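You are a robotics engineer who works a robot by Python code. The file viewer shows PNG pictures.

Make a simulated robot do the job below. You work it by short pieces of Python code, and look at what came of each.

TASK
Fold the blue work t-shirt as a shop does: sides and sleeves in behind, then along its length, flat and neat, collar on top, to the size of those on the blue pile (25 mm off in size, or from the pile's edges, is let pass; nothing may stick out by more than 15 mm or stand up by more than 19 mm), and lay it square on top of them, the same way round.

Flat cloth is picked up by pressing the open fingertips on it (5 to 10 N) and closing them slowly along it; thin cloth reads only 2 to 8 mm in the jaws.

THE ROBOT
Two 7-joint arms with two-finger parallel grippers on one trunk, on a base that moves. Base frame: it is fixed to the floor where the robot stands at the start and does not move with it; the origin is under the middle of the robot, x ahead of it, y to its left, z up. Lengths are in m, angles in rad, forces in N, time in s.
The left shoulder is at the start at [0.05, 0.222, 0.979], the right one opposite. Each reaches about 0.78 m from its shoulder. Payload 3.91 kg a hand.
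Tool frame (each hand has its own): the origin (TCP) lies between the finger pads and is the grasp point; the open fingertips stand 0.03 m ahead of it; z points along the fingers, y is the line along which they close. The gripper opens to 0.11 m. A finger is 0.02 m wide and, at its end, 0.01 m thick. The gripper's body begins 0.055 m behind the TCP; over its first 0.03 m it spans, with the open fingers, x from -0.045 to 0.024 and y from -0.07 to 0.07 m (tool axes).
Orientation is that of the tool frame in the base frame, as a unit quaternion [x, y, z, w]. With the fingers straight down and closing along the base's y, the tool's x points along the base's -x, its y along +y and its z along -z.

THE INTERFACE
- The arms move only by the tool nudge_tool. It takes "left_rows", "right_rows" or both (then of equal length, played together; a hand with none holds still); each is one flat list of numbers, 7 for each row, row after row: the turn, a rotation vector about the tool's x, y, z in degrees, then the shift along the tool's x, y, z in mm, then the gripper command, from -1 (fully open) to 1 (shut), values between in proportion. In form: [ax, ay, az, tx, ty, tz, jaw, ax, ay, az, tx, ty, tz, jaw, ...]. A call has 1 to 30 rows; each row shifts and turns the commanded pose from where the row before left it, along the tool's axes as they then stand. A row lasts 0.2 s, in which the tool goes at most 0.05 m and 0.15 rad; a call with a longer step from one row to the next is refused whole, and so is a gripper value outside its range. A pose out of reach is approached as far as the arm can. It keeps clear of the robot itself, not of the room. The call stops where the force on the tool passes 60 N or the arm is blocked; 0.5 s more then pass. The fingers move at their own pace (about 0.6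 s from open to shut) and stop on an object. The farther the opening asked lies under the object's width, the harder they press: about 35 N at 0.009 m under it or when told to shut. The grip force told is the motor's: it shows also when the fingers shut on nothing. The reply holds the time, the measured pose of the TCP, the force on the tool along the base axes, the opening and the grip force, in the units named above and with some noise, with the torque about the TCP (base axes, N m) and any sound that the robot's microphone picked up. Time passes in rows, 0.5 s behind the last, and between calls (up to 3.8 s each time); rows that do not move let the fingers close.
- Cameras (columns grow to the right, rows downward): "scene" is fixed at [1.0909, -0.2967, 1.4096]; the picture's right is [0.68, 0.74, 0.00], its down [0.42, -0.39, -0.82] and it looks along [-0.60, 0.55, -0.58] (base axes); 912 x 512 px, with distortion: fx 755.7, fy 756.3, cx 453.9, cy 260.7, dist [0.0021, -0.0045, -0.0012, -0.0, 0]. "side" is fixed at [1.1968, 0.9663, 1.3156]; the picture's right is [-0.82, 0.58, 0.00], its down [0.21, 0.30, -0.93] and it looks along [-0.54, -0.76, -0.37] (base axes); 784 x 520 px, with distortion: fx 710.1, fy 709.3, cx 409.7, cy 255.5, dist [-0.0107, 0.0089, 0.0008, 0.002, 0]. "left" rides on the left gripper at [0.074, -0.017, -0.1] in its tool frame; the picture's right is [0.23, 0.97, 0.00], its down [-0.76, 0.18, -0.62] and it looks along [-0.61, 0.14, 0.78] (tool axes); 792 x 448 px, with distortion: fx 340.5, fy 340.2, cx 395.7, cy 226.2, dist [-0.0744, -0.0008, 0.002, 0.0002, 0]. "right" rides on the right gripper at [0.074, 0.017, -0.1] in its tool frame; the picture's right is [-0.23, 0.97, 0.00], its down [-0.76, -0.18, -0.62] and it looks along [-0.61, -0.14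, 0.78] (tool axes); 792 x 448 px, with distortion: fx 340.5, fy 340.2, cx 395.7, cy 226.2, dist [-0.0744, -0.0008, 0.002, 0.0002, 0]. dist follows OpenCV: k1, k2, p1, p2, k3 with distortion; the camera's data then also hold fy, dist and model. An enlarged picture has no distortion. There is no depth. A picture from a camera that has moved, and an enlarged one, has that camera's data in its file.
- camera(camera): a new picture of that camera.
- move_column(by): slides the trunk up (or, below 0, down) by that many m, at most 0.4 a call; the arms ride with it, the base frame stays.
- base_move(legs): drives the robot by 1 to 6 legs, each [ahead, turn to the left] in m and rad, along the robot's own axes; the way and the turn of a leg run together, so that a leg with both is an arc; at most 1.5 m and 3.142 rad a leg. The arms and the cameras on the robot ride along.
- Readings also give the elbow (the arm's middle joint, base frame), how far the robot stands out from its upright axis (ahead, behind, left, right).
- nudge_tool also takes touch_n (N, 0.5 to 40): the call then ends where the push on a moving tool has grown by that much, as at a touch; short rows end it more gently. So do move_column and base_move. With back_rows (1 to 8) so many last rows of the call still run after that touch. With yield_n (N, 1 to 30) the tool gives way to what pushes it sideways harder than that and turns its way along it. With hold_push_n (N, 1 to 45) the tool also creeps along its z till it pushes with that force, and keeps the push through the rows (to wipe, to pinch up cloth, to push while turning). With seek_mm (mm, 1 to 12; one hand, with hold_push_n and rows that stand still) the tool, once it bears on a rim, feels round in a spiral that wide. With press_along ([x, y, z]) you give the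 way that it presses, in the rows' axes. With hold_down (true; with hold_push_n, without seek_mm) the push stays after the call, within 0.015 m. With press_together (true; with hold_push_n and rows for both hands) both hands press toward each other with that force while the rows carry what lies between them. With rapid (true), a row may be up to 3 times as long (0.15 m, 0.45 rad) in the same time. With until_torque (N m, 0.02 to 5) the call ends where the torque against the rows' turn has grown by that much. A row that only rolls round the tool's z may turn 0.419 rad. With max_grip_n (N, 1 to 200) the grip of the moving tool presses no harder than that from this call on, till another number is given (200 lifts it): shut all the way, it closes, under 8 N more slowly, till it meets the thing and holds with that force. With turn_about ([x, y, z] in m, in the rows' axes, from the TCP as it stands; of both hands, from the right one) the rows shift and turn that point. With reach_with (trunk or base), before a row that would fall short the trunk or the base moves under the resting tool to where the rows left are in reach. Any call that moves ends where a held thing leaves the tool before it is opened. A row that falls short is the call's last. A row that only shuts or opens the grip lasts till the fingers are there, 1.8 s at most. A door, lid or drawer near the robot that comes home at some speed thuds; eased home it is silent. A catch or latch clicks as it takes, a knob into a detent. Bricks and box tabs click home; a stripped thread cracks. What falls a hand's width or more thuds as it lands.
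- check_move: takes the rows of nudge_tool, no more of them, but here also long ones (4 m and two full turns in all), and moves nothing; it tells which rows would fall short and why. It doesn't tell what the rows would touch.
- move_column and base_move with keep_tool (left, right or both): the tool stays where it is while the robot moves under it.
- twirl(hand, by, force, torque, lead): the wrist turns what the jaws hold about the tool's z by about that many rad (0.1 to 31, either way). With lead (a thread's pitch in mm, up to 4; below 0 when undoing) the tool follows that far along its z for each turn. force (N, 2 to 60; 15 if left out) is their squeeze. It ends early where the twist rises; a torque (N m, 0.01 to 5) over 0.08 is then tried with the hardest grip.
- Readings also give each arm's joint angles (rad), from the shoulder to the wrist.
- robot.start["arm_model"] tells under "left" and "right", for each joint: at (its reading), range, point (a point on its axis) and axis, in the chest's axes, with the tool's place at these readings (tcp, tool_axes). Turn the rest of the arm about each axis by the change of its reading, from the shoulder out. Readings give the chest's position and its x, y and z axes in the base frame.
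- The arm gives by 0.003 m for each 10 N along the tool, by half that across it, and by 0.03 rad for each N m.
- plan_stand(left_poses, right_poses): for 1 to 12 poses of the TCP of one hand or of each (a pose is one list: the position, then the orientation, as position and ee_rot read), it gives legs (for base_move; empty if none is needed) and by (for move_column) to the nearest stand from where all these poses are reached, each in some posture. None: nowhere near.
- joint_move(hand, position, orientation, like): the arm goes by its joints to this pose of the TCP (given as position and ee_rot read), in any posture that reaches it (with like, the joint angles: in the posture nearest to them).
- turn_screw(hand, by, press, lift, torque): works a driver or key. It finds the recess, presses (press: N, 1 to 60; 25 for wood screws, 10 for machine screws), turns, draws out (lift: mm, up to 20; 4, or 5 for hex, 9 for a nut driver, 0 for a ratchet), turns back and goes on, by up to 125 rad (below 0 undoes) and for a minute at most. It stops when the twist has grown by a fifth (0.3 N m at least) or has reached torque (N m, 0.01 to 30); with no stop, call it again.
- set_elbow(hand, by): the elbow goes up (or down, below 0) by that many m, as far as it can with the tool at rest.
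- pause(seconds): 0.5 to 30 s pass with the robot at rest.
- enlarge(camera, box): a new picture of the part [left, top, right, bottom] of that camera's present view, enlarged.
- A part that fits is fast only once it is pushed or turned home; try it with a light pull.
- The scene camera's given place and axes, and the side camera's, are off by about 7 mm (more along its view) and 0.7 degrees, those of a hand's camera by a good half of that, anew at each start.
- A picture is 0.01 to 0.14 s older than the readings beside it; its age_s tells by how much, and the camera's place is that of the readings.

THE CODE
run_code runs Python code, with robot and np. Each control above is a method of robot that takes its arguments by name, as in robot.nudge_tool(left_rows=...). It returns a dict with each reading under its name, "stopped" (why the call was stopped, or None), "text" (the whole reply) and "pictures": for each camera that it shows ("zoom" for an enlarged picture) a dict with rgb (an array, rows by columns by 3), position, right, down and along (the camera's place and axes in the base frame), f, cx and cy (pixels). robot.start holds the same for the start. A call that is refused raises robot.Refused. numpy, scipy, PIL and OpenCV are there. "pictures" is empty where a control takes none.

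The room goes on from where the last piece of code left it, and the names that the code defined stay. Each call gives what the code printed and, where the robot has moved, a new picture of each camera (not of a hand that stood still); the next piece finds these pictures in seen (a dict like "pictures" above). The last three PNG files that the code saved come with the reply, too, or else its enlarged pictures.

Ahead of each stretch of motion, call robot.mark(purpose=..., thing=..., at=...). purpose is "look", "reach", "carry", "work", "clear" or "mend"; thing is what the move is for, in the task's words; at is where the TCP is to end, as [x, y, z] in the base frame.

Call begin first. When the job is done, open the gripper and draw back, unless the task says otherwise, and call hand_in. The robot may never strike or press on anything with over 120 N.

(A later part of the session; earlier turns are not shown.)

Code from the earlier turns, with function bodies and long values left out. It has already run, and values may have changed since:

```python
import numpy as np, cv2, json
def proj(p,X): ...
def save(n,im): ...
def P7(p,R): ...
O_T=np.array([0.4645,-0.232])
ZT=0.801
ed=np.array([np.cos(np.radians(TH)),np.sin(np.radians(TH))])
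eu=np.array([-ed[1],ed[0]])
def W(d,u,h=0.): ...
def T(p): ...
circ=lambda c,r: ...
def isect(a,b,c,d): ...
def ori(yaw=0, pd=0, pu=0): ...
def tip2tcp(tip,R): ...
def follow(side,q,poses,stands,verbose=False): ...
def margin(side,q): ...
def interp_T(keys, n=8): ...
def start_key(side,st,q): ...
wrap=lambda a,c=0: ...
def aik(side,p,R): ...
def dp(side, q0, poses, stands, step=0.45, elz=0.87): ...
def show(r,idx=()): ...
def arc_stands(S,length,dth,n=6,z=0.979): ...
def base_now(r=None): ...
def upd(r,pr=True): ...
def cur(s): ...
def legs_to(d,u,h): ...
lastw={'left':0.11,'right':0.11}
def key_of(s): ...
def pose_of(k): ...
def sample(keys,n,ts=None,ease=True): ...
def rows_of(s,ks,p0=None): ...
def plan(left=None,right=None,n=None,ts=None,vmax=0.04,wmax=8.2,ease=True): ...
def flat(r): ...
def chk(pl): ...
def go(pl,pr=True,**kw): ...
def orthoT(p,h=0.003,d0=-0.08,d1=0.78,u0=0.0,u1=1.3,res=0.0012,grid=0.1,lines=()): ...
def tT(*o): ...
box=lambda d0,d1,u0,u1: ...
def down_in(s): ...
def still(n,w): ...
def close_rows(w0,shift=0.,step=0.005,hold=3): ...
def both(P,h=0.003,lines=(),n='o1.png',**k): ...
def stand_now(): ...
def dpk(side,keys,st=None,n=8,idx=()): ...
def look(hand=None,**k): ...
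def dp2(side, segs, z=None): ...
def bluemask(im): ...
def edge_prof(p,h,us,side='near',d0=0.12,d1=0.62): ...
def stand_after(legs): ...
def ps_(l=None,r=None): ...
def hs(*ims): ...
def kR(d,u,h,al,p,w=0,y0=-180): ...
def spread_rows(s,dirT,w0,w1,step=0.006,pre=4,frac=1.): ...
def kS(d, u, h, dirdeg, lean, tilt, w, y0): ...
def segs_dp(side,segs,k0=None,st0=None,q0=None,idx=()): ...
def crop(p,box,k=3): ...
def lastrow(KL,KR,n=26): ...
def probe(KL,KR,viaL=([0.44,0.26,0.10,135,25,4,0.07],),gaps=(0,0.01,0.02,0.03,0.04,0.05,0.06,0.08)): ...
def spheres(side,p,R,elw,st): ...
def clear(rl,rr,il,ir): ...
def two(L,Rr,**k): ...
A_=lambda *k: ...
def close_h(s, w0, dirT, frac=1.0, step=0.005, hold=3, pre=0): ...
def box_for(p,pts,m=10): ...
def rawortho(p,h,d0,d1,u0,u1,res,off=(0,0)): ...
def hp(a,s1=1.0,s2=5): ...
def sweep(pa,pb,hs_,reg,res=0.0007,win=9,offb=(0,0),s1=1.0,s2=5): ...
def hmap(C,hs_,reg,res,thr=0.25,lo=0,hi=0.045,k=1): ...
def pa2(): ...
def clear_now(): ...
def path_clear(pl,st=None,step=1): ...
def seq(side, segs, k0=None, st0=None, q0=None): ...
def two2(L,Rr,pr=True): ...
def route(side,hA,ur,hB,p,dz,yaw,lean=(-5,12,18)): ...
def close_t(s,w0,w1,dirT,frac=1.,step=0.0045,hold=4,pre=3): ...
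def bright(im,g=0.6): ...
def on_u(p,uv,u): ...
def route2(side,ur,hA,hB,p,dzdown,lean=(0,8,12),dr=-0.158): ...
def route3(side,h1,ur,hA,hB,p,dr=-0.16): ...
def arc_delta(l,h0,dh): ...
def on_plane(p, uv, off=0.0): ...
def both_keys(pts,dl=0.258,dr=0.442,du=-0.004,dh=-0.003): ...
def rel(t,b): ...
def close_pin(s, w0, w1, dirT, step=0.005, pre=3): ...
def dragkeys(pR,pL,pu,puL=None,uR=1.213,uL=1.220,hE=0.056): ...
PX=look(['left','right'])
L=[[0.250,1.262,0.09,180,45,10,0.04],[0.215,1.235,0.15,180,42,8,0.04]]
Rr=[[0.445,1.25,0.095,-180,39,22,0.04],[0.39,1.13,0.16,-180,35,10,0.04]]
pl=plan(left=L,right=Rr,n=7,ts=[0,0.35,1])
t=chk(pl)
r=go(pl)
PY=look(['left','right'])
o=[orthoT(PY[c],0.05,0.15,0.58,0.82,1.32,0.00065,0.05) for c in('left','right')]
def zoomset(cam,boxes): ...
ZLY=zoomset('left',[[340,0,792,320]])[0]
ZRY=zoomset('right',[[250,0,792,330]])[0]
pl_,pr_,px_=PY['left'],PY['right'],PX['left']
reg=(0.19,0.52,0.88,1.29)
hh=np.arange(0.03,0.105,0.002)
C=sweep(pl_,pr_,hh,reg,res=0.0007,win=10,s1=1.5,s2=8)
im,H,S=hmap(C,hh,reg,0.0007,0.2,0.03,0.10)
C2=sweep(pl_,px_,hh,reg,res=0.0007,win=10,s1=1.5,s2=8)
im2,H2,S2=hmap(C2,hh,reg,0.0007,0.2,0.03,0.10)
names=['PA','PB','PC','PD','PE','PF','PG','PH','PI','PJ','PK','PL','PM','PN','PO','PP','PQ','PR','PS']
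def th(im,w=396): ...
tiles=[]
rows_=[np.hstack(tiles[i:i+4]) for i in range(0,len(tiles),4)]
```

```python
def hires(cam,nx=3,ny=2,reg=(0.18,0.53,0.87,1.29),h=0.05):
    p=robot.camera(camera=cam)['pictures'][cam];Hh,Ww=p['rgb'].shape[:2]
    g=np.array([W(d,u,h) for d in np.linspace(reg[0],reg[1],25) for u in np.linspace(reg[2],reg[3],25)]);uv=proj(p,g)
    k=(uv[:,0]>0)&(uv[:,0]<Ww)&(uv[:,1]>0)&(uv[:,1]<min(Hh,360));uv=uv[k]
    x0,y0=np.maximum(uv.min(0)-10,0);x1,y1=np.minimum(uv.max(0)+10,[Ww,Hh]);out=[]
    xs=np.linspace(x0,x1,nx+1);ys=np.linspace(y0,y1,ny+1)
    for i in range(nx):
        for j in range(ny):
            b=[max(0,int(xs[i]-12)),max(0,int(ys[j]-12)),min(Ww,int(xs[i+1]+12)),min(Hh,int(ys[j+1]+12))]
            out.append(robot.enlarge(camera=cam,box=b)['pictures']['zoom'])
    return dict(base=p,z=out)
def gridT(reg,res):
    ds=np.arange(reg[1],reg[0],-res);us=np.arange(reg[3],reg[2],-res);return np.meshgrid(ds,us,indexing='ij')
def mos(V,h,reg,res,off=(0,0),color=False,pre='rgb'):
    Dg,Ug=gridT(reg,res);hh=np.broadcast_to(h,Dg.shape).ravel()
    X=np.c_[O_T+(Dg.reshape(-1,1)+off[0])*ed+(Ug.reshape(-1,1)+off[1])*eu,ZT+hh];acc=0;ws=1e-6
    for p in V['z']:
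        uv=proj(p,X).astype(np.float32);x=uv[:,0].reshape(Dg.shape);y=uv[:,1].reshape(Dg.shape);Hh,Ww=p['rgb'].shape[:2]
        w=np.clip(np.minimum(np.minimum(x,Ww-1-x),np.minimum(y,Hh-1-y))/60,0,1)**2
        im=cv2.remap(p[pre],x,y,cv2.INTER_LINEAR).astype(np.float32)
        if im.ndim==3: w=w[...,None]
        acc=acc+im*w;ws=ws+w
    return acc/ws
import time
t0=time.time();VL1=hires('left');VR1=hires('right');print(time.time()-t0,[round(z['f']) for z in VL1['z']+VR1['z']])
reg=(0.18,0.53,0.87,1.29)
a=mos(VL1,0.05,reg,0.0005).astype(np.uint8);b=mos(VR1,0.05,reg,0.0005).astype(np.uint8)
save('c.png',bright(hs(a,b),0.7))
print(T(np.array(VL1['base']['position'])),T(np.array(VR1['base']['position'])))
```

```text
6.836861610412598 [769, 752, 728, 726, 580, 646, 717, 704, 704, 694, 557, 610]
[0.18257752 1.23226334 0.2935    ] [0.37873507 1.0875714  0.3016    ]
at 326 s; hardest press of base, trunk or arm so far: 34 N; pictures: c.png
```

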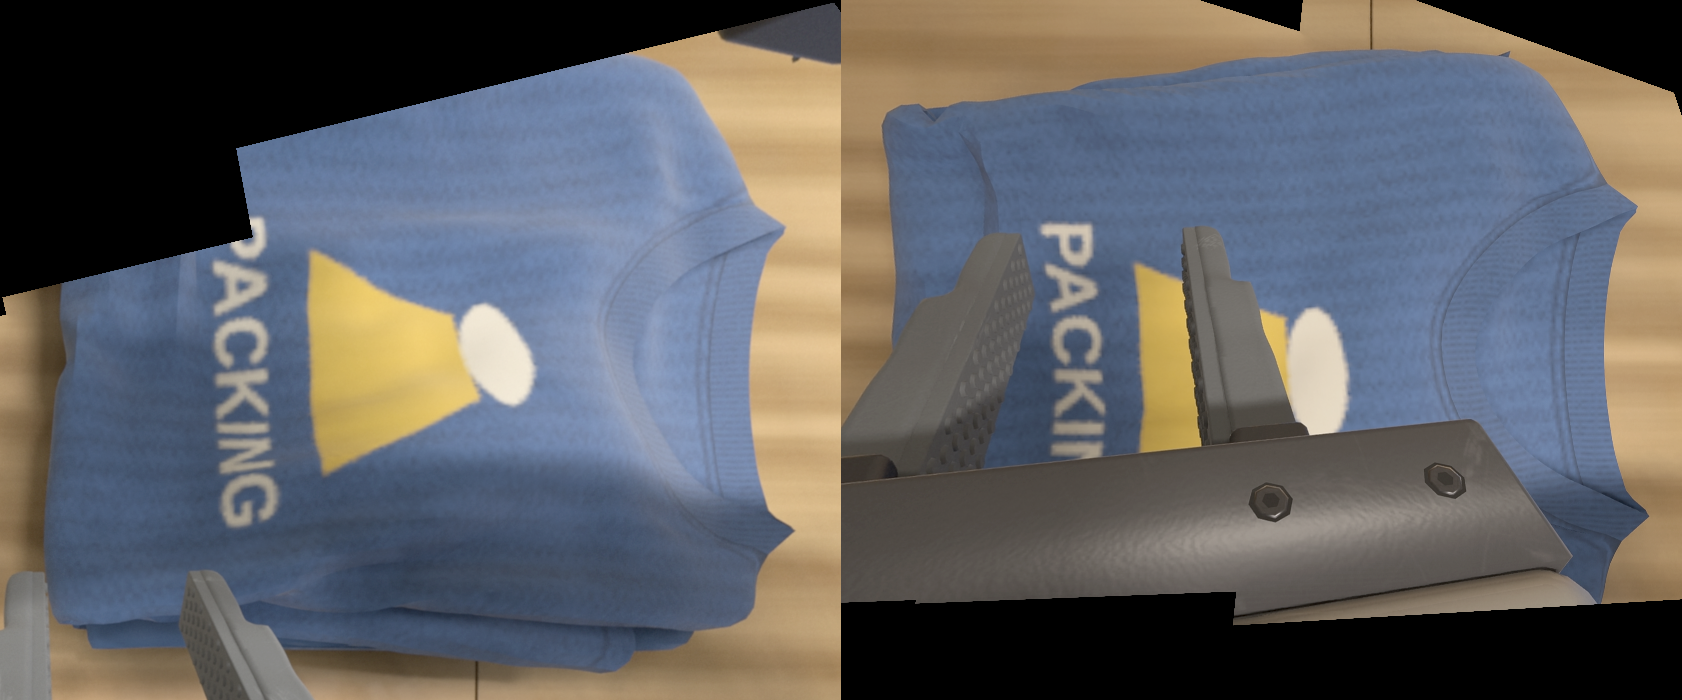

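```python
def cpos(V): return T(np.array(V['base']['position']))
def hpn(g,s1,s2):
    x=cv2.GaussianBlur(g,(0,0),s1)-cv2.GaussianBlur(g,(0,0),s2);return x/np.sqrt(cv2.GaussianBlur(x*x,(0,0),s2*2)+1e-5)
BIG=(0.10,0.61,0.78,1.38)
def prep(V,res=0.0005,h0=0.05):
    m=mos(V,h0,BIG,res);g=np.log(m.mean(2)+8).astype(np.float32);ok=(m[...,2]>m[...,0]*1.25)|((m[...,0]>170)&(m[...,0]>m[...,2]*1.9))|(m.min(2)>175)
    ok=cv2.erode(cv2.morphologyEx(ok.astype(np.uint8),cv2.MORPH_CLOSE,np.ones((7,7))),np.ones((5,5))).astype(np.float32)
    # take the stripes along u out
    x=cv2.GaussianBlur(g,(0,0),1.3)-cv2.GaussianBlur(g,(0,0),sigmaX=7,sigmaY=1.6)
    x=x/np.sqrt(cv2.GaussianBlur(x*x*ok,(0,0),10)+1e-5)*ok
    V['m']=m;V['x']=x;V['h0']=h0;V['res']=res;V['ok']=ok
def at_h(V,h,reg,res,off=(0,0),what='x'):
    Dg,Ug=gridT(reg,res);c=cpos(V);s=(c[2]-V['h0'])/(c[2]-h)
    d=c[0]+(Dg+off[0]-c[0])*s;u=c[1]+(Ug+off[1]-c[1])*s
    return cv2.remap(V[what],((BIG[3]-u)/V['res']).astype(np.float32),((BIG[1]-d)/V['res']).astype(np.float32),cv2.INTER_LINEAR)
def vol(Va,Vb,hh,reg,res=0.0007,win=6,off=(0,0)):
    return np.array([cv2.GaussianBlur(at_h(Va,h,reg,res)*at_h(Vb,h,reg,res,off),(0,0),win) for h in hh])
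def best_off(Va,Vb,hh,reg):
    b=cpos(Vb)[:2]-cpos(Va)[:2];n=np.array([-b[1],b[0]])/np.linalg.norm(b);o=np.arange(-0.006,0.0061,0.00075)
    sc=[np.mean(vol(Va,Vb,hh,reg,0.0009,8,n*x).max(0)**3) for x in o];i=int(np.argmax(sc));return n*o[i],np.round(np.array(sc)*1000).astype(int)
def sgm(C,p1=0.06,p2=0.9):
    cost=(-C).transpose(1,2,0).astype(np.float32);tot=np.zeros_like(cost)
    for ax in(0,1):
        c=cost if ax==0 else cost.transpose(1,0,2)
        for rev in(0,1):
            cc=c[::-1] if rev else c;L=np.empty_like(cc);L[0]=cc[0]
            for i in range(1,len(cc)):
                p=L[i-1];m=p.min(1,keepdims=True);q=np.minimum(p,m+p2)
                for s in(1,2,3): q[:,s:]=np.minimum(q[:,s:],p[:,:-s]+p1*s*s);q[:,:-s]=np.minimum(q[:,:-s],p[:,s:]+p1*s*s)
                L[i]=cc[i]+q-m
            L=L[::-1] if rev else L;tot+=L if ax==0 else L.transpose(1,0,2)
    return tot.argmin(2)
def hshow(C,hh,reg,res,thr=0.22,k=4,lo=0.03,hi=0.09,step=0.02,**kw):
    Cs=C[:,::k,::k];I=sgm(Cs,**kw);Hm=np.array(hh)[I];S=np.take_along_axis(Cs,I[None],0)[0];r=res*k
    im=cv2.applyColorMap(np.clip((Hm-lo)/(hi-lo)*255,0,255).astype(np.uint8),cv2.COLORMAP_TURBO)[:,:,::-1].copy();im[S<thr]=0
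    z=r/0.0005;im=cv2.resize(im,None,fx=z,fy=z,interpolation=cv2.INTER_NEAREST);d0,d1,u0,u1=reg
    for d in np.arange(np.ceil(d0/step)*step,d1,step):
        for u in np.arange(np.ceil(u0/step)*step,u1,step):
            i,j=int((d1-d)/r),int((u1-u)/r)
            if 0<=i<Hm.shape[0] and 0<=j<Hm.shape[1] and S[i,j]>=thr: cv2.putText(im,f'{Hm[i,j]*1000:.0f}',(int(j*z)-9,int(i*z)+4),0,0.42,(0,0,0) if 0.25<(Hm[i,j]-lo)/(hi-lo)<0.75 else(255,255,255),1)
    for d in np.arange(np.ceil(d0/0.05)*0.05,d1,0.05): cv2.putText(im,f'{d:.2f}',(2,int((d1-d)/0.0005)+4),0,0.42,(255,255,255),1)
    for u in np.arange(np.ceil(u0/0.05)*0.05,u1,0.05): cv2.putText(im,f'{u:.2f}',(int((u1-u)/0.0005)-14,12),0,0.42,(255,255,255),1)
    return im,Hm,S
prep(VL1);prep(VR1)
hh=np.arange(0.03,0.1,0.001)
t0=time.time();off,sc=best_off(VL1,VR1,hh[::2],(0.32,0.5,0.9,1.2));print(off,sc,time.time()-t0)
C=vol(VL1,VR1,hh,reg,off=off);im,Hm,S=hshow(C,hh,reg,0.0007)
save('c.png',hs(im,np.repeat(np.clip(128+60*at_h(VL1,0.05,reg,0.0005),0,255).astype(np.uint8)[...,None],3,2)))
```

```text
[0.00178083 0.00241426] [20 20 21 21 21 22 24 27 32 40 53 75 77 49 28 23 20] 2.9257028102874756
at 326 s; hardest press of base, trunk or arm so far: 34 N; pictures: c.png
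```

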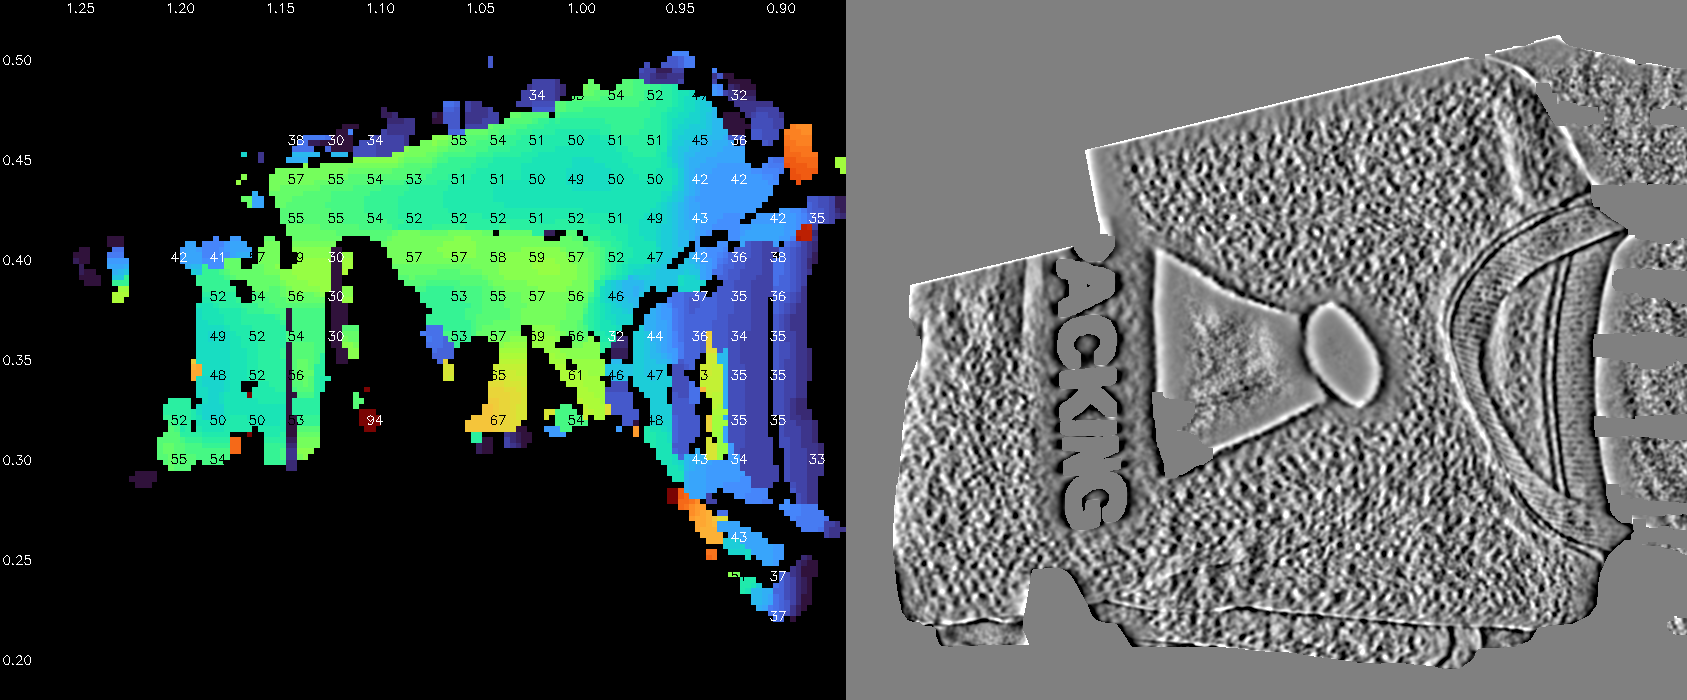

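```python
k=[0.275,1.03,0.15,-180,30,0,0.0]
pl=plan(right=[k],n=6)
print(path_clear(pl));t=chk(pl)
assert 'every row' in t
robot.mark(purpose='reach',thing='blue work t-shirt: hump on top',at=[float(v) for v in pose_of(k)[0]])
r=go(pl)
VR2=hires('right');prep(VR2)
hh=np.arange(0.025,0.1,0.001)
off1,sc=best_off(VL1,VR2,hh[::2],(0.22,0.45,0.9,1.25));print(off1,sc)
off2,sc=best_off(VR1,VR2,hh[::2],(0.32,0.5,0.9,1.25));print(off2,sc)
C1=vol(VL1,VR2,hh,reg,off=off1);im1,Hm1,S1=hshow(C1,hh,reg,0.0007)
C2=vol(VR1,VR2,hh,reg,off=off2);im2,Hm2,S2=hshow(C2,hh,reg,0.0007)
save('c.png',hs(im1,im2))
save('b.png',bright(at_h(VR2,0.05,reg,0.0005,what='m').astype(np.uint8),0.7))
```

```text
('margins', 0.62, 0.5, 'D', np.float64(0.376), np.float64(0.491), [0.081, 0.084, 0.077, 0.068, 0.065, 0.064], (0.064, 'body-body'))
check 6 every row is in reach
t 327.2 stopped None base [-0.166  0.846 34.853] chest z 0.9833
  left tip [0.2155 1.2353 0.1457] w 0.0406 g 0.0 F [-0.7, -0.5, 0.5] q [2.149, 0.735, -1.859, 1.894, -1.665, 0.997, 0.644]
  right tip [0.274  1.0305 0.1499] w 0.0 g 27.9 F [0.0, 0.0, -1.0] q [2.133, 0.382, -1.698, 1.756, -1.539, 1.752, 1.902]
[0.00416487 0.00170408] [16 17 17 17 17 17 17 17 17 18 19 22 27 33 34 32 27]
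[-0.00042644  0.00061697] [17 16 16 18 23 33 51 62 47 28 18 14 13 12 12 13 11]
at 327 s; hardest press of base, trunk or arm so far: 34 N; pictures: scene, right, side, c.png, b.png
```

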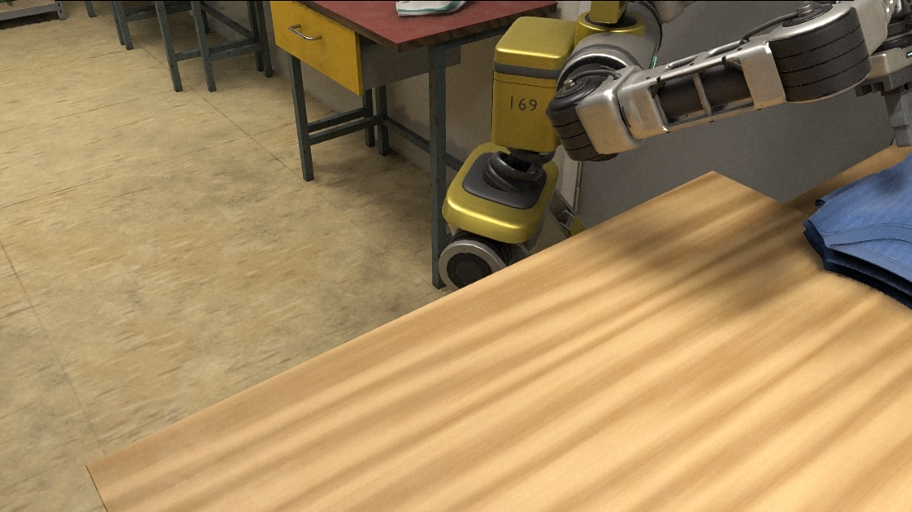

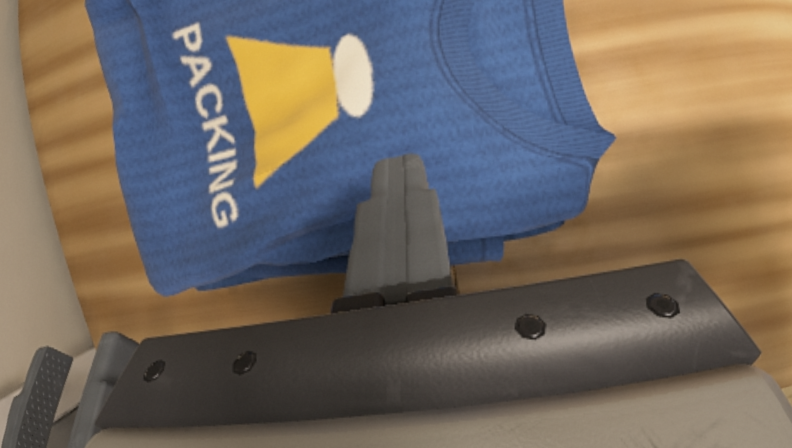

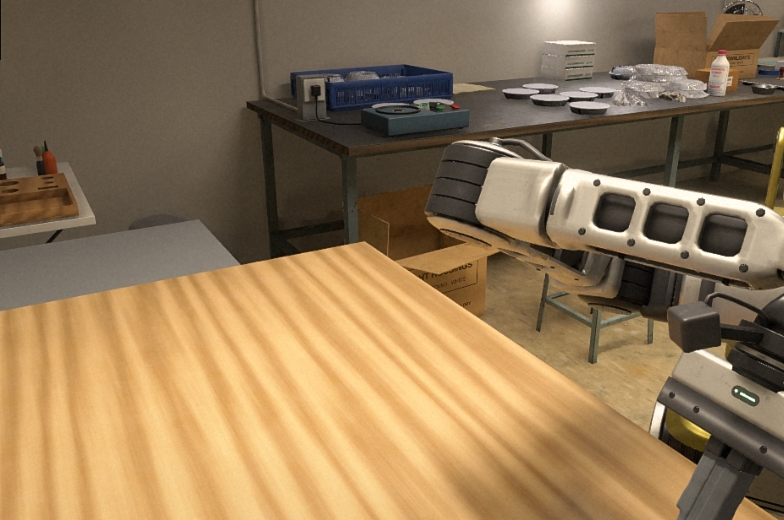

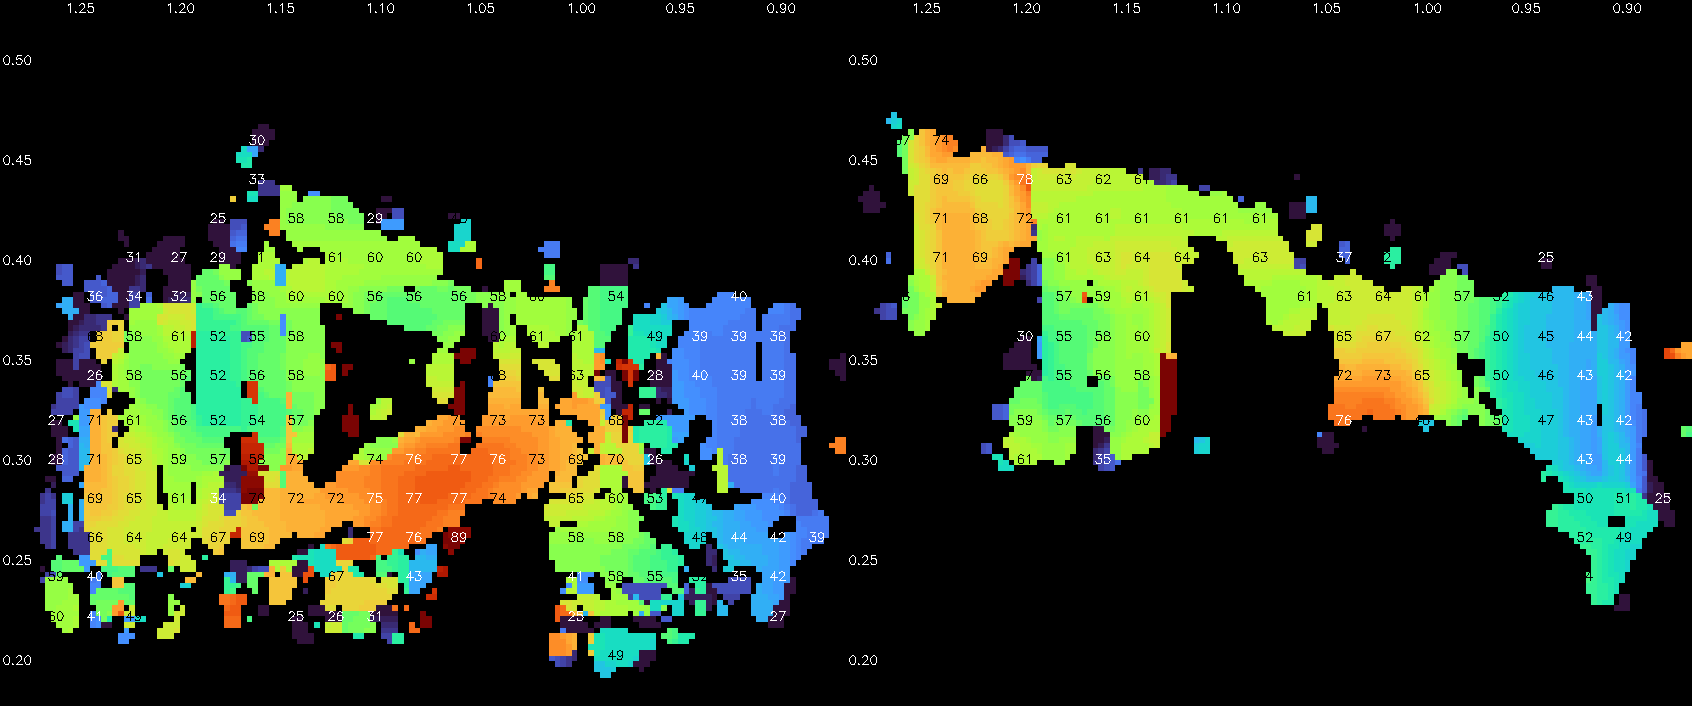

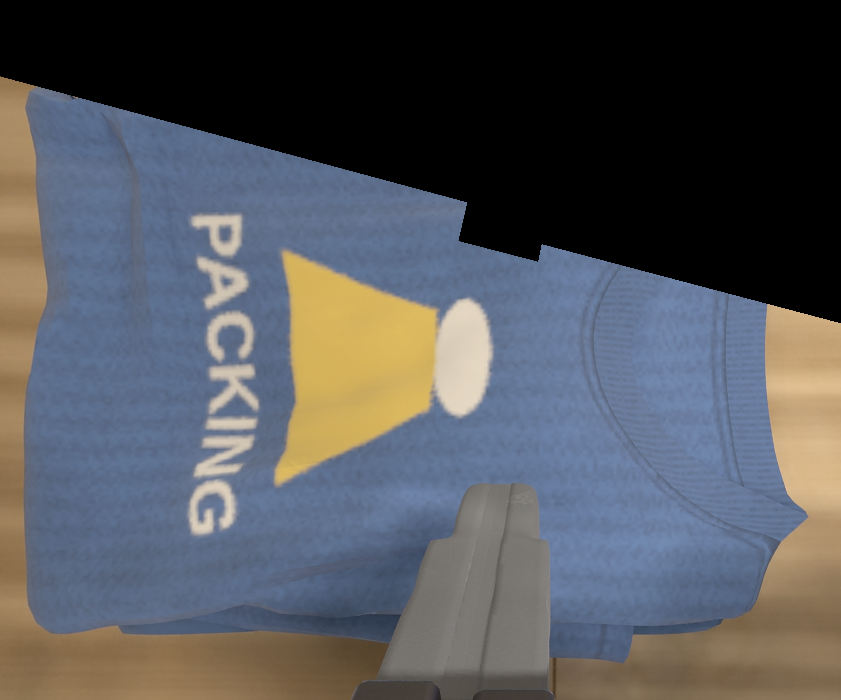

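```python
def peelkeys(uE=1.215,hE=0.085):
    pts=[(0.953,0.075,0.0),(0.985,0.125,0.15),(1.06,0.155,0.45),(1.15,0.135,0.8),(uE,hE,1.0)]
    L=[[0.25,u,h,180,40+8*f,2+2*f,0] for u,h,f in pts];Rr=[[0.47,u,h,-180,30+10*f,6+10*f,0] for u,h,f in pts];return L,Rr
kLh=[0.25,0.935,0.085,180,40,2,0.047];kRh=[0.47,0.940,0.085,-180,30,6,0.038]
pl=plan(left=[[0.215,1.12,0.14,180,41,5,0.044],kLh],right=[[0.41,0.97,0.135,-180,30,3,0.03],kRh])
print(path_clear(pl));chk(pl)
L,Rr=peelkeys()
p2=plan(left=[[0.215,1.12,0.14,180,41,5,0.044],kLh]+L,right=[[0.41,0.97,0.135,-180,30,3,0.03],kRh]+Rr,n=28)
print(path_clear(p2));chk(p2)
for V,h in((VR1,0.042),(VR2,0.044)):
    pass
rg=(0.19,0.53,0.86,1.02)
def gridded(im,reg,res,step=0.02):
    im=np.ascontiguousarray(im.astype(np.uint8));ov=im.copy();d0,d1,u0,u1=reg
    for d in np.arange(np.ceil(d0/step)*step,d1,step): cv2.line(ov,(0,int((d1-d)/res)),(im.shape[1],int((d1-d)/res)),(255,255,255),1)
    for u in np.arange(np.ceil(u0/step)*step,u1,step): cv2.line(ov,(int((u1-u)/res),0),(int((u1-u)/res),im.shape[0]),(255,255,255),1)
    im=cv2.addWeighted(im,0.8,ov,0.2,0)
    for d in np.arange(np.ceil(d0/step)*step,d1,step): cv2.putText(im,f'{d:.2f}',(2,int((d1-d)/res)-2),0,0.38,(255,255,0),1)
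    for u in np.arange(np.ceil(u0/step)*step,u1,step): cv2.putText(im,f'{u:.2f}',(int((u1-u)/res)-14,11),0,0.38,(255,255,0),1)
    return im
def view(V,h,reg,res=0.0005,g=0.7,step=0.02): return gridded(bright(mos(V,h,reg,res).astype(np.uint8),g),reg,res,step)
save('c.png',hs(view(VR1,0.042,rg,0.0004),view(VR2,0.044,rg,0.0004),view(VL1,0.044,rg,0.0004)))
```

```text
('margins', 0.37, 0.5, 'D', np.float64(0.389), np.float64(0.434), [0.074, 0.087, 0.103, 0.12, 0.122, 0.119, 0.112, 0.102, 0.09, 0.078, 0.068, 0.061], (0.061, 'cam-wrist'))
check 12 every row is in reach
('margins', 0.37, 0.33, 'D', np.float64(0.389), np.float64(0.574), [0.077, 0.093, 0.11, 0.122, 0.121, 0.113, 0.091, 0.07, 0.061, 0.061, 0.061, 0.062, 0.062, 0.062, 0.061, 0.061, 0.06, 0.06, 0.06, 0.06, 0.06, 0.06, 0.06, 0.06, 0.06, 0.06, 0.06, 0.06], (0.06, 'cam-wrist'))
check 28 every row is in reach
at 327 s; hardest press of base, trunk or arm so far: 34 N; pictures: scene, side, c.png
```

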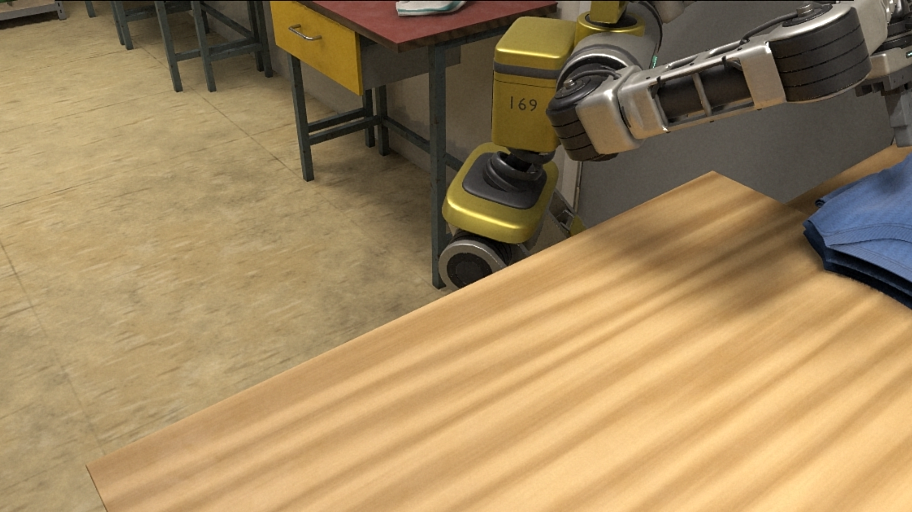

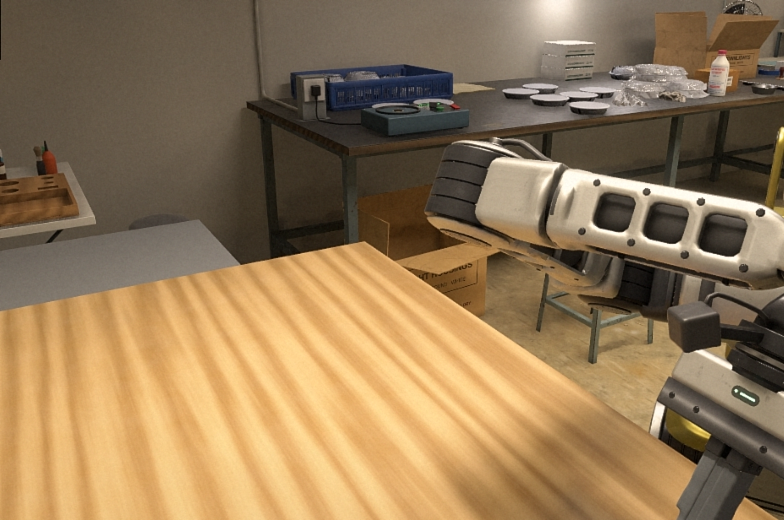

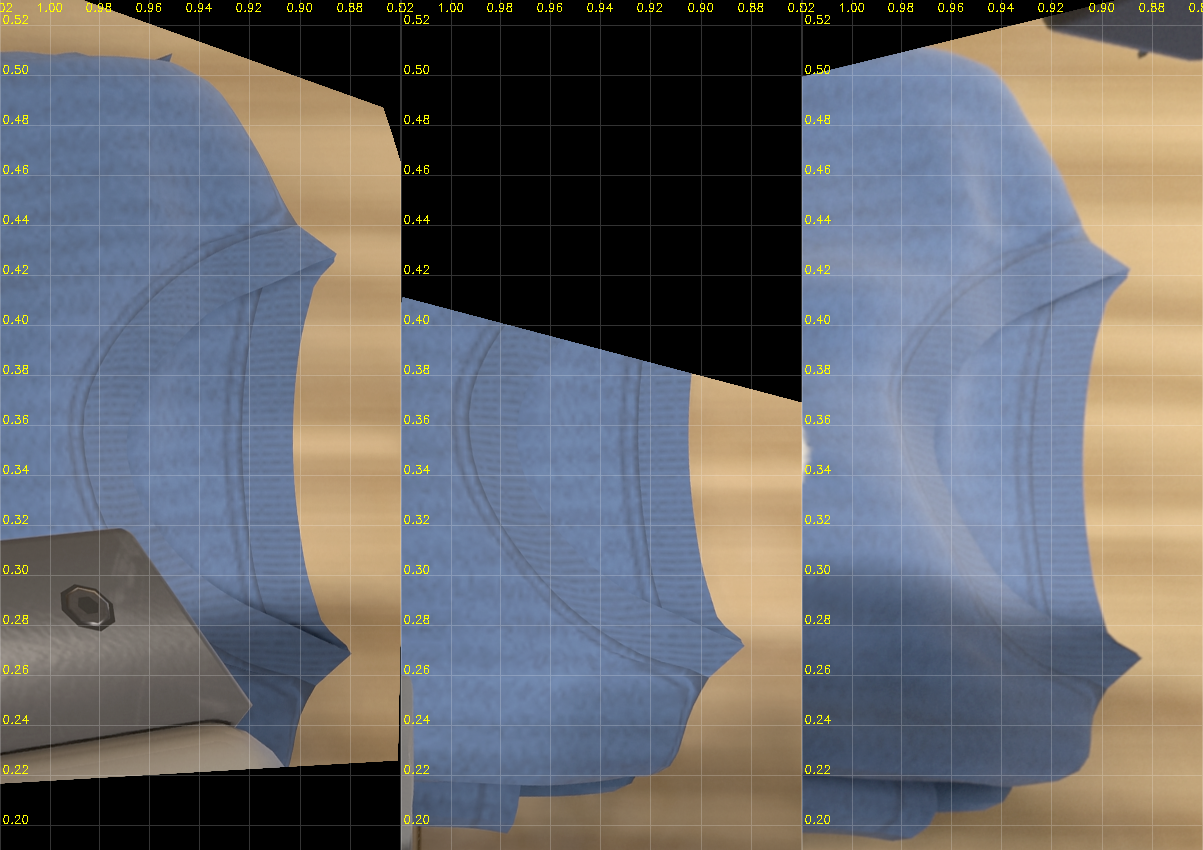

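```python
kLh=[0.247,0.933,0.078,180,40,2,0.047];kRh=[0.474,0.940,0.076,-180,30,6,0.038]
pl=plan(left=[[0.22,1.10,0.135,180,41,5,0.044],kLh],right=[[0.40,0.975,0.13,-180,30,3,0.03],kRh])
print(path_clear(pl)[-1]);t=chk(pl)
assert 'every row' in t
robot.mark(purpose='mend',thing='blue work t-shirt: take the shoulders to peel the top back',at=[float(v) for v in pose_of(kRh)[0]])
r=go(pl)
PZ=look(['left','right'])
zl=robot.enlarge(camera='left',box=[230,60,600,300])['pictures']['zoom'];zr=robot.enlarge(camera='right',box=[220,20,590,260])['pictures']['zoom']
save('a.png',np.vstack([bright(zl['rgb'],0.6),bright(zr['rgb'],0.7)]))
save('c.png',hs(gridded(bright(rawc:=orthoT(PZ['left'],0.044,0.18,0.34,0.86,1.06,0.0003,0),0.6),(0.18,0.34,0.86,1.06),0.0003),gridded(bright(orthoT(PZ['right'],0.044,0.38,0.54,0.86,1.06,0.0003,0),0.7),(0.38,0.54,0.86,1.06),0.0003)))
```

```text
(0.067, 'cam-wrist')
check 11 every row is in reach
t 329.9 stopped None base [-0.166  0.846 34.853] chest z 0.9834
  left tip [0.2474 0.933  0.0769] w 0.0477 g 0.0 F [-1.7, 1.0, 0.1] q [2.124, -0.072, -1.772, 1.841, -1.824, 1.077, 1.478]
  right tip [0.4746 0.9396 0.0747] w 0.0369 g 0.1 F [-1.7, -0.6, -0.9] q [1.929, 0.829, -1.806, 1.609, -1.822, 1.395, 1.403]
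at 330 s; hardest press of base, trunk or arm so far: 34 N; pictures: scene, right, left, side, a.png, c.png
```

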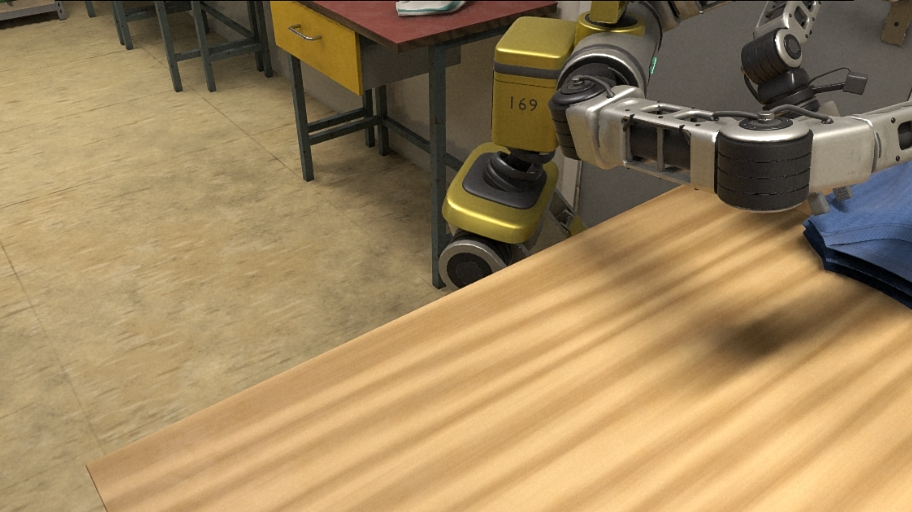

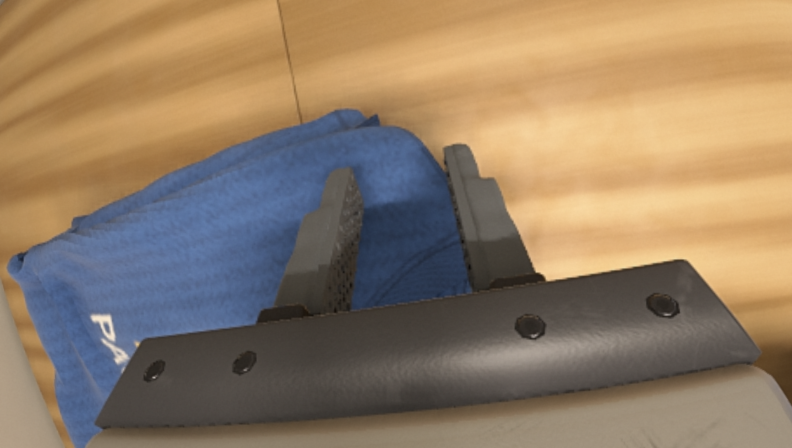

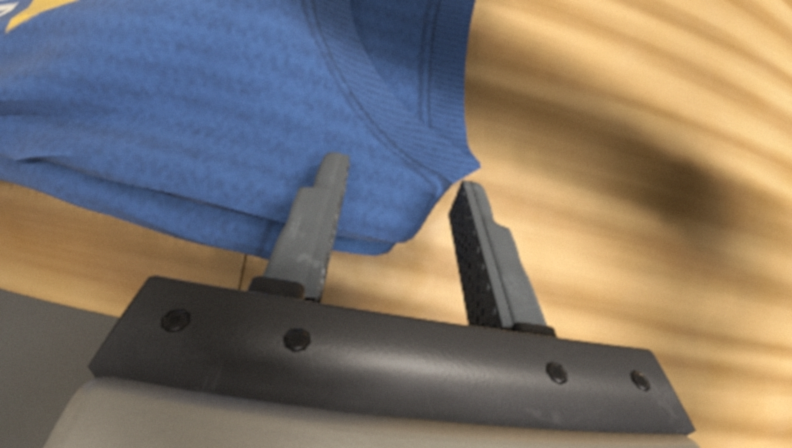

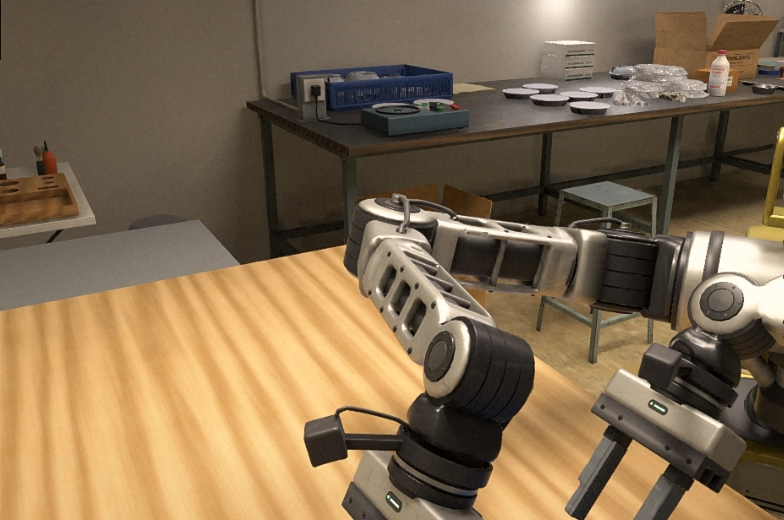

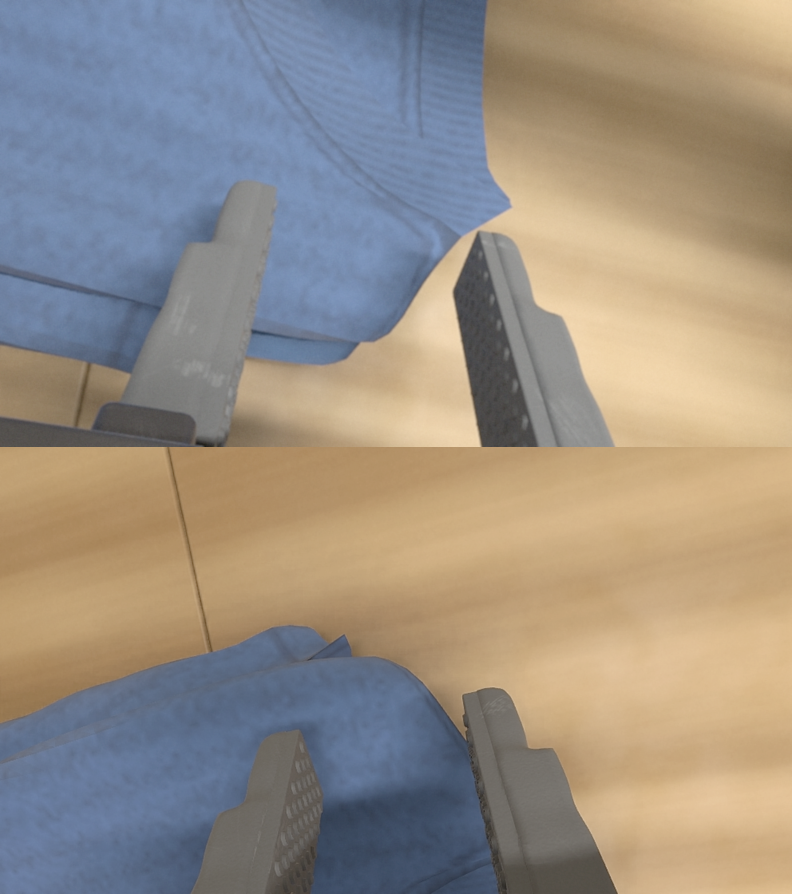

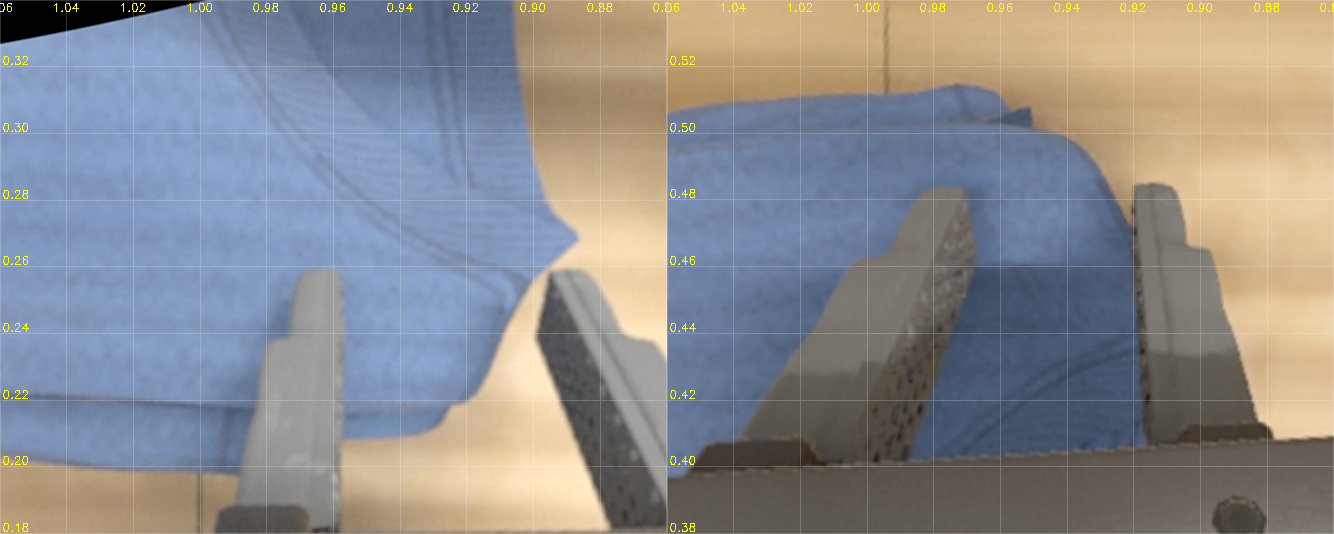

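```python
kL=[0.247,0.941,0.053,180,40,4,0.040];kR=[0.472,0.941,0.051,-180,30,8,0.033]
pl=plan(left=[kL],right=[kR],n=3)
robot.mark(purpose='mend',thing='blue work t-shirt: pinch the shoulders',at=[float(v) for v in pose_of(kR)[0]])
r=go(pl)
r=robot.nudge_tool(left_rows=still(4,0.040),right_rows=still(4,0.033),hold_push_n=6,press_along=pa2());upd(r)
print(key_of('left').round(4),key_of('right').round(4))
zl=robot.enlarge(camera='left',box=[230,60,600,300])['pictures']['zoom'];zr=robot.enlarge(camera='right',box=[220,20,590,260])['pictures']['zoom']
save('a.png',np.vstack([bright(zl['rgb'],0.6),bright(zr['rgb'],0.7)]))
```

```text
t 331.0 stopped None base [-0.166  0.846 34.853] chest z 0.9839
  left tip [0.2475 0.9412 0.0536] w 0.0387 g 0.1 F [-1.8, 0.2, 0.0] q [2.096, -0.089, -1.826, 1.859, -1.892, 1.077, 1.525]
  right tip [0.4712 0.941  0.0515] w 0.0341 g 0.1 F [0.2, -1.9, -0.7] q [1.904, 0.86, -1.843, 1.665, -1.857, 1.311, 1.449]
t 332.1 stopped None base [-0.166  0.846 34.853] chest z 0.9841
  left tip [0.2475 0.9409 0.0485] w 0.0387 g 0.1 F [-1.4, 0.9, 3.9] q [2.087, -0.096, -1.836, 1.859, -1.911, 1.075, 1.539]
  right tip [0.4708 0.942  0.0473] w 0.0329 g 0.1 F [1.0, -2.0, 6.4] q [1.892, 0.86, -1.845, 1.672, -1.876, 1.302, 1.463]
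[  0.2475   0.9409   0.0485 179.8389  40.2374   3.9709   0.04  ] [   0.4708    0.942     0.0473 -179.7775   30.3725    8.1271    0.033 ]
at 332 s; hardest press of base, trunk or arm so far: 34 N; pictures: scene, right, left, side, a.png
```

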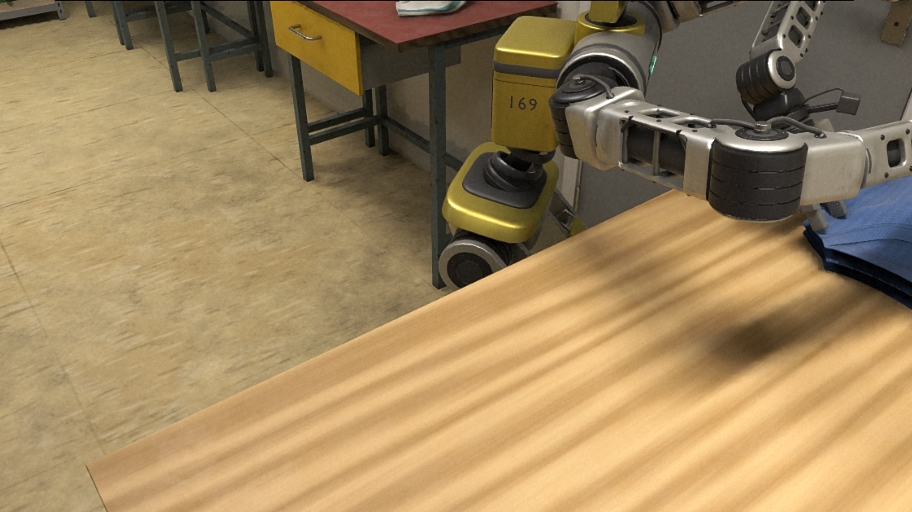

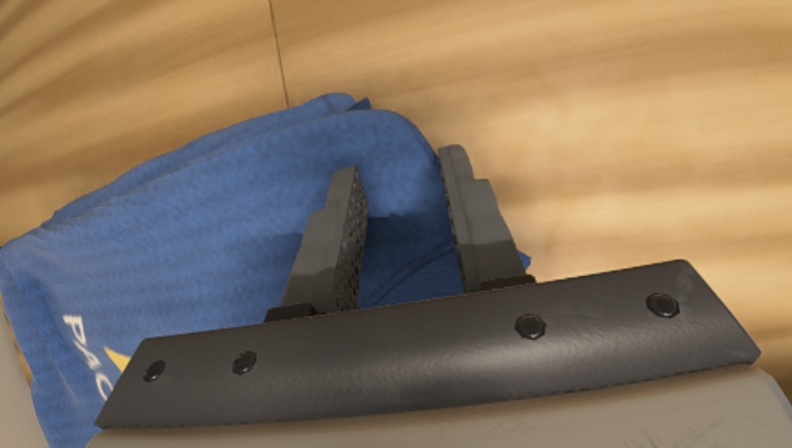

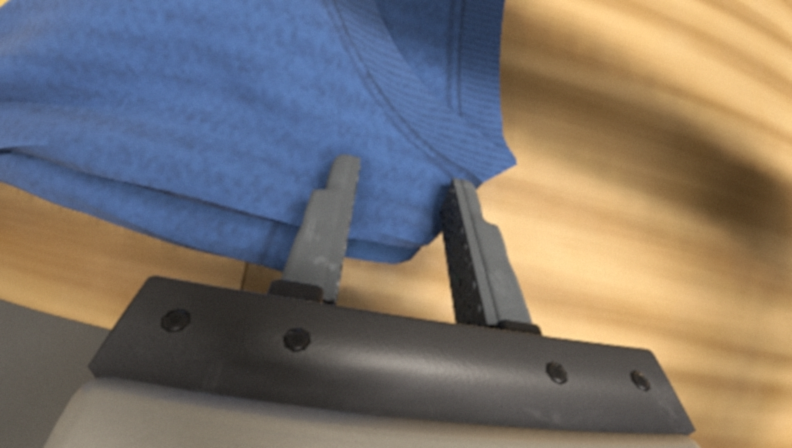

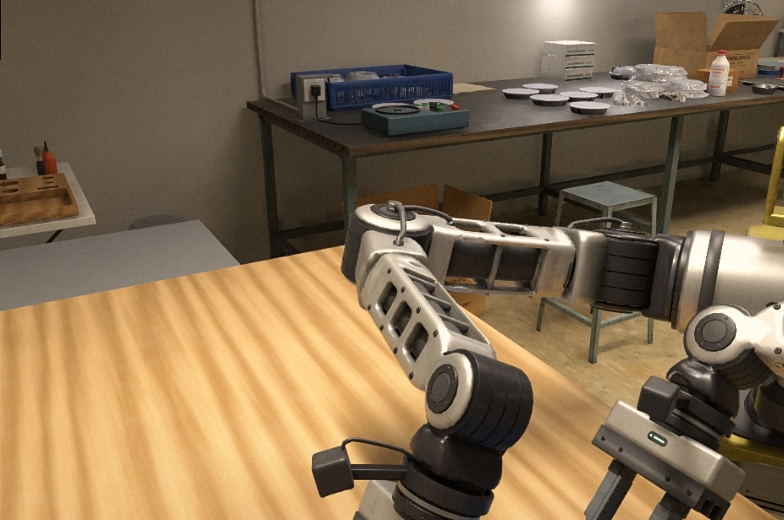

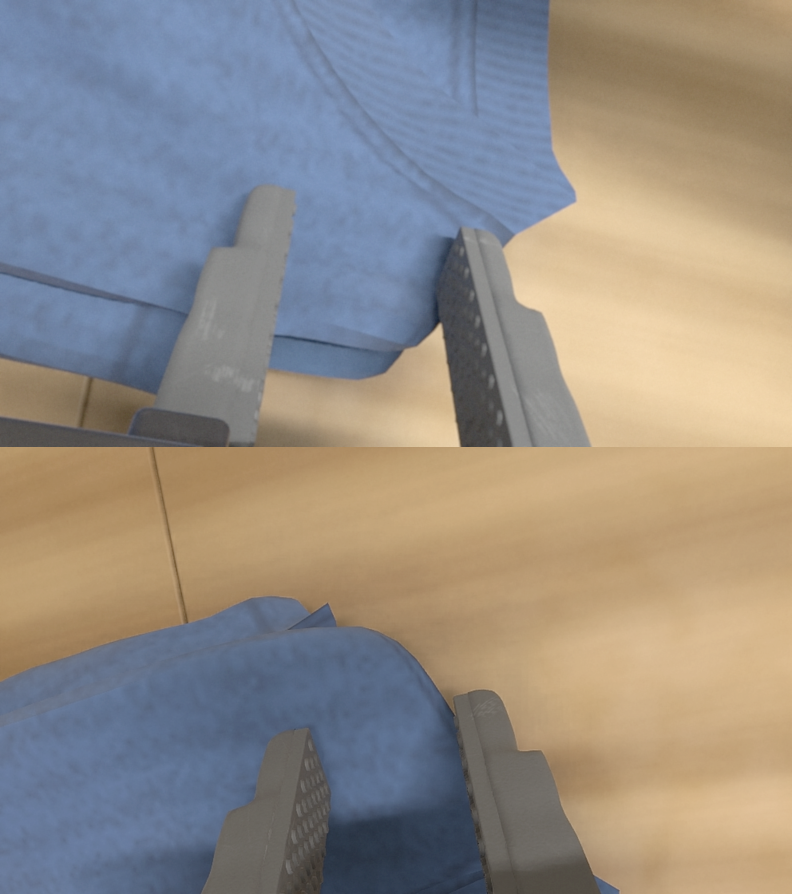

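```python
def pinrows(s,w0,w1,dirT,n,pre=1,hold=4,frac=1.):
    R=cur(s)[1];v=R.T@np.r_[dirT[0]*ed+dirT[1]*eu,0];rows=[[0,0,0,0,0,0,1-w0/0.055]]*pre;prev=w0
    for w in np.linspace(w0,w1,n+1)[1:]:
        rows.append([0,0,0,*(v*frac*1000*(prev-w)/2),1-w/0.055]);prev=w
    return flat(rows+[[0,0,0,0,0,0,1]]*hold)
r=robot.nudge_tool(left_rows=pinrows('left',0.040,0.007,(0,1),7),right_rows=pinrows('right',0.033,0.007,(0,1),7,frac=0.9),hold_push_n=6,press_along=pa2());upd(r)
lastw['left']=lastw['right']=0.
zl=robot.enlarge(camera='left',box=[230,60,600,300])['pictures']['zoom'];zr=robot.enlarge(camera='right',box=[220,20,590,260])['pictures']['zoom']
save('a.png',np.vstack([bright(zl['rgb'],0.6),bright(zr['rgb'],0.7)]))
```

```text
t 339.5 stopped None base [-0.166  0.846 34.853] chest z 0.984
  left tip [0.247  0.9554 0.0484] w 0.0034 g 33.2 F [-1.0, -3.6, 6.3] q [2.079, -0.047, -1.848, 1.885, -1.925, 1.059, 1.52]
  right tip [0.4696 0.9524 0.0456] w 0.0 g 14.2 F [-0.3, -5.0, 6.2] q [1.878, 0.827, -1.836, 1.646, -1.874, 1.302, 1.475]
at 340 s; hardest press of base, trunk or arm so far: 34 N; pictures: scene, right, left, side, a.png
```

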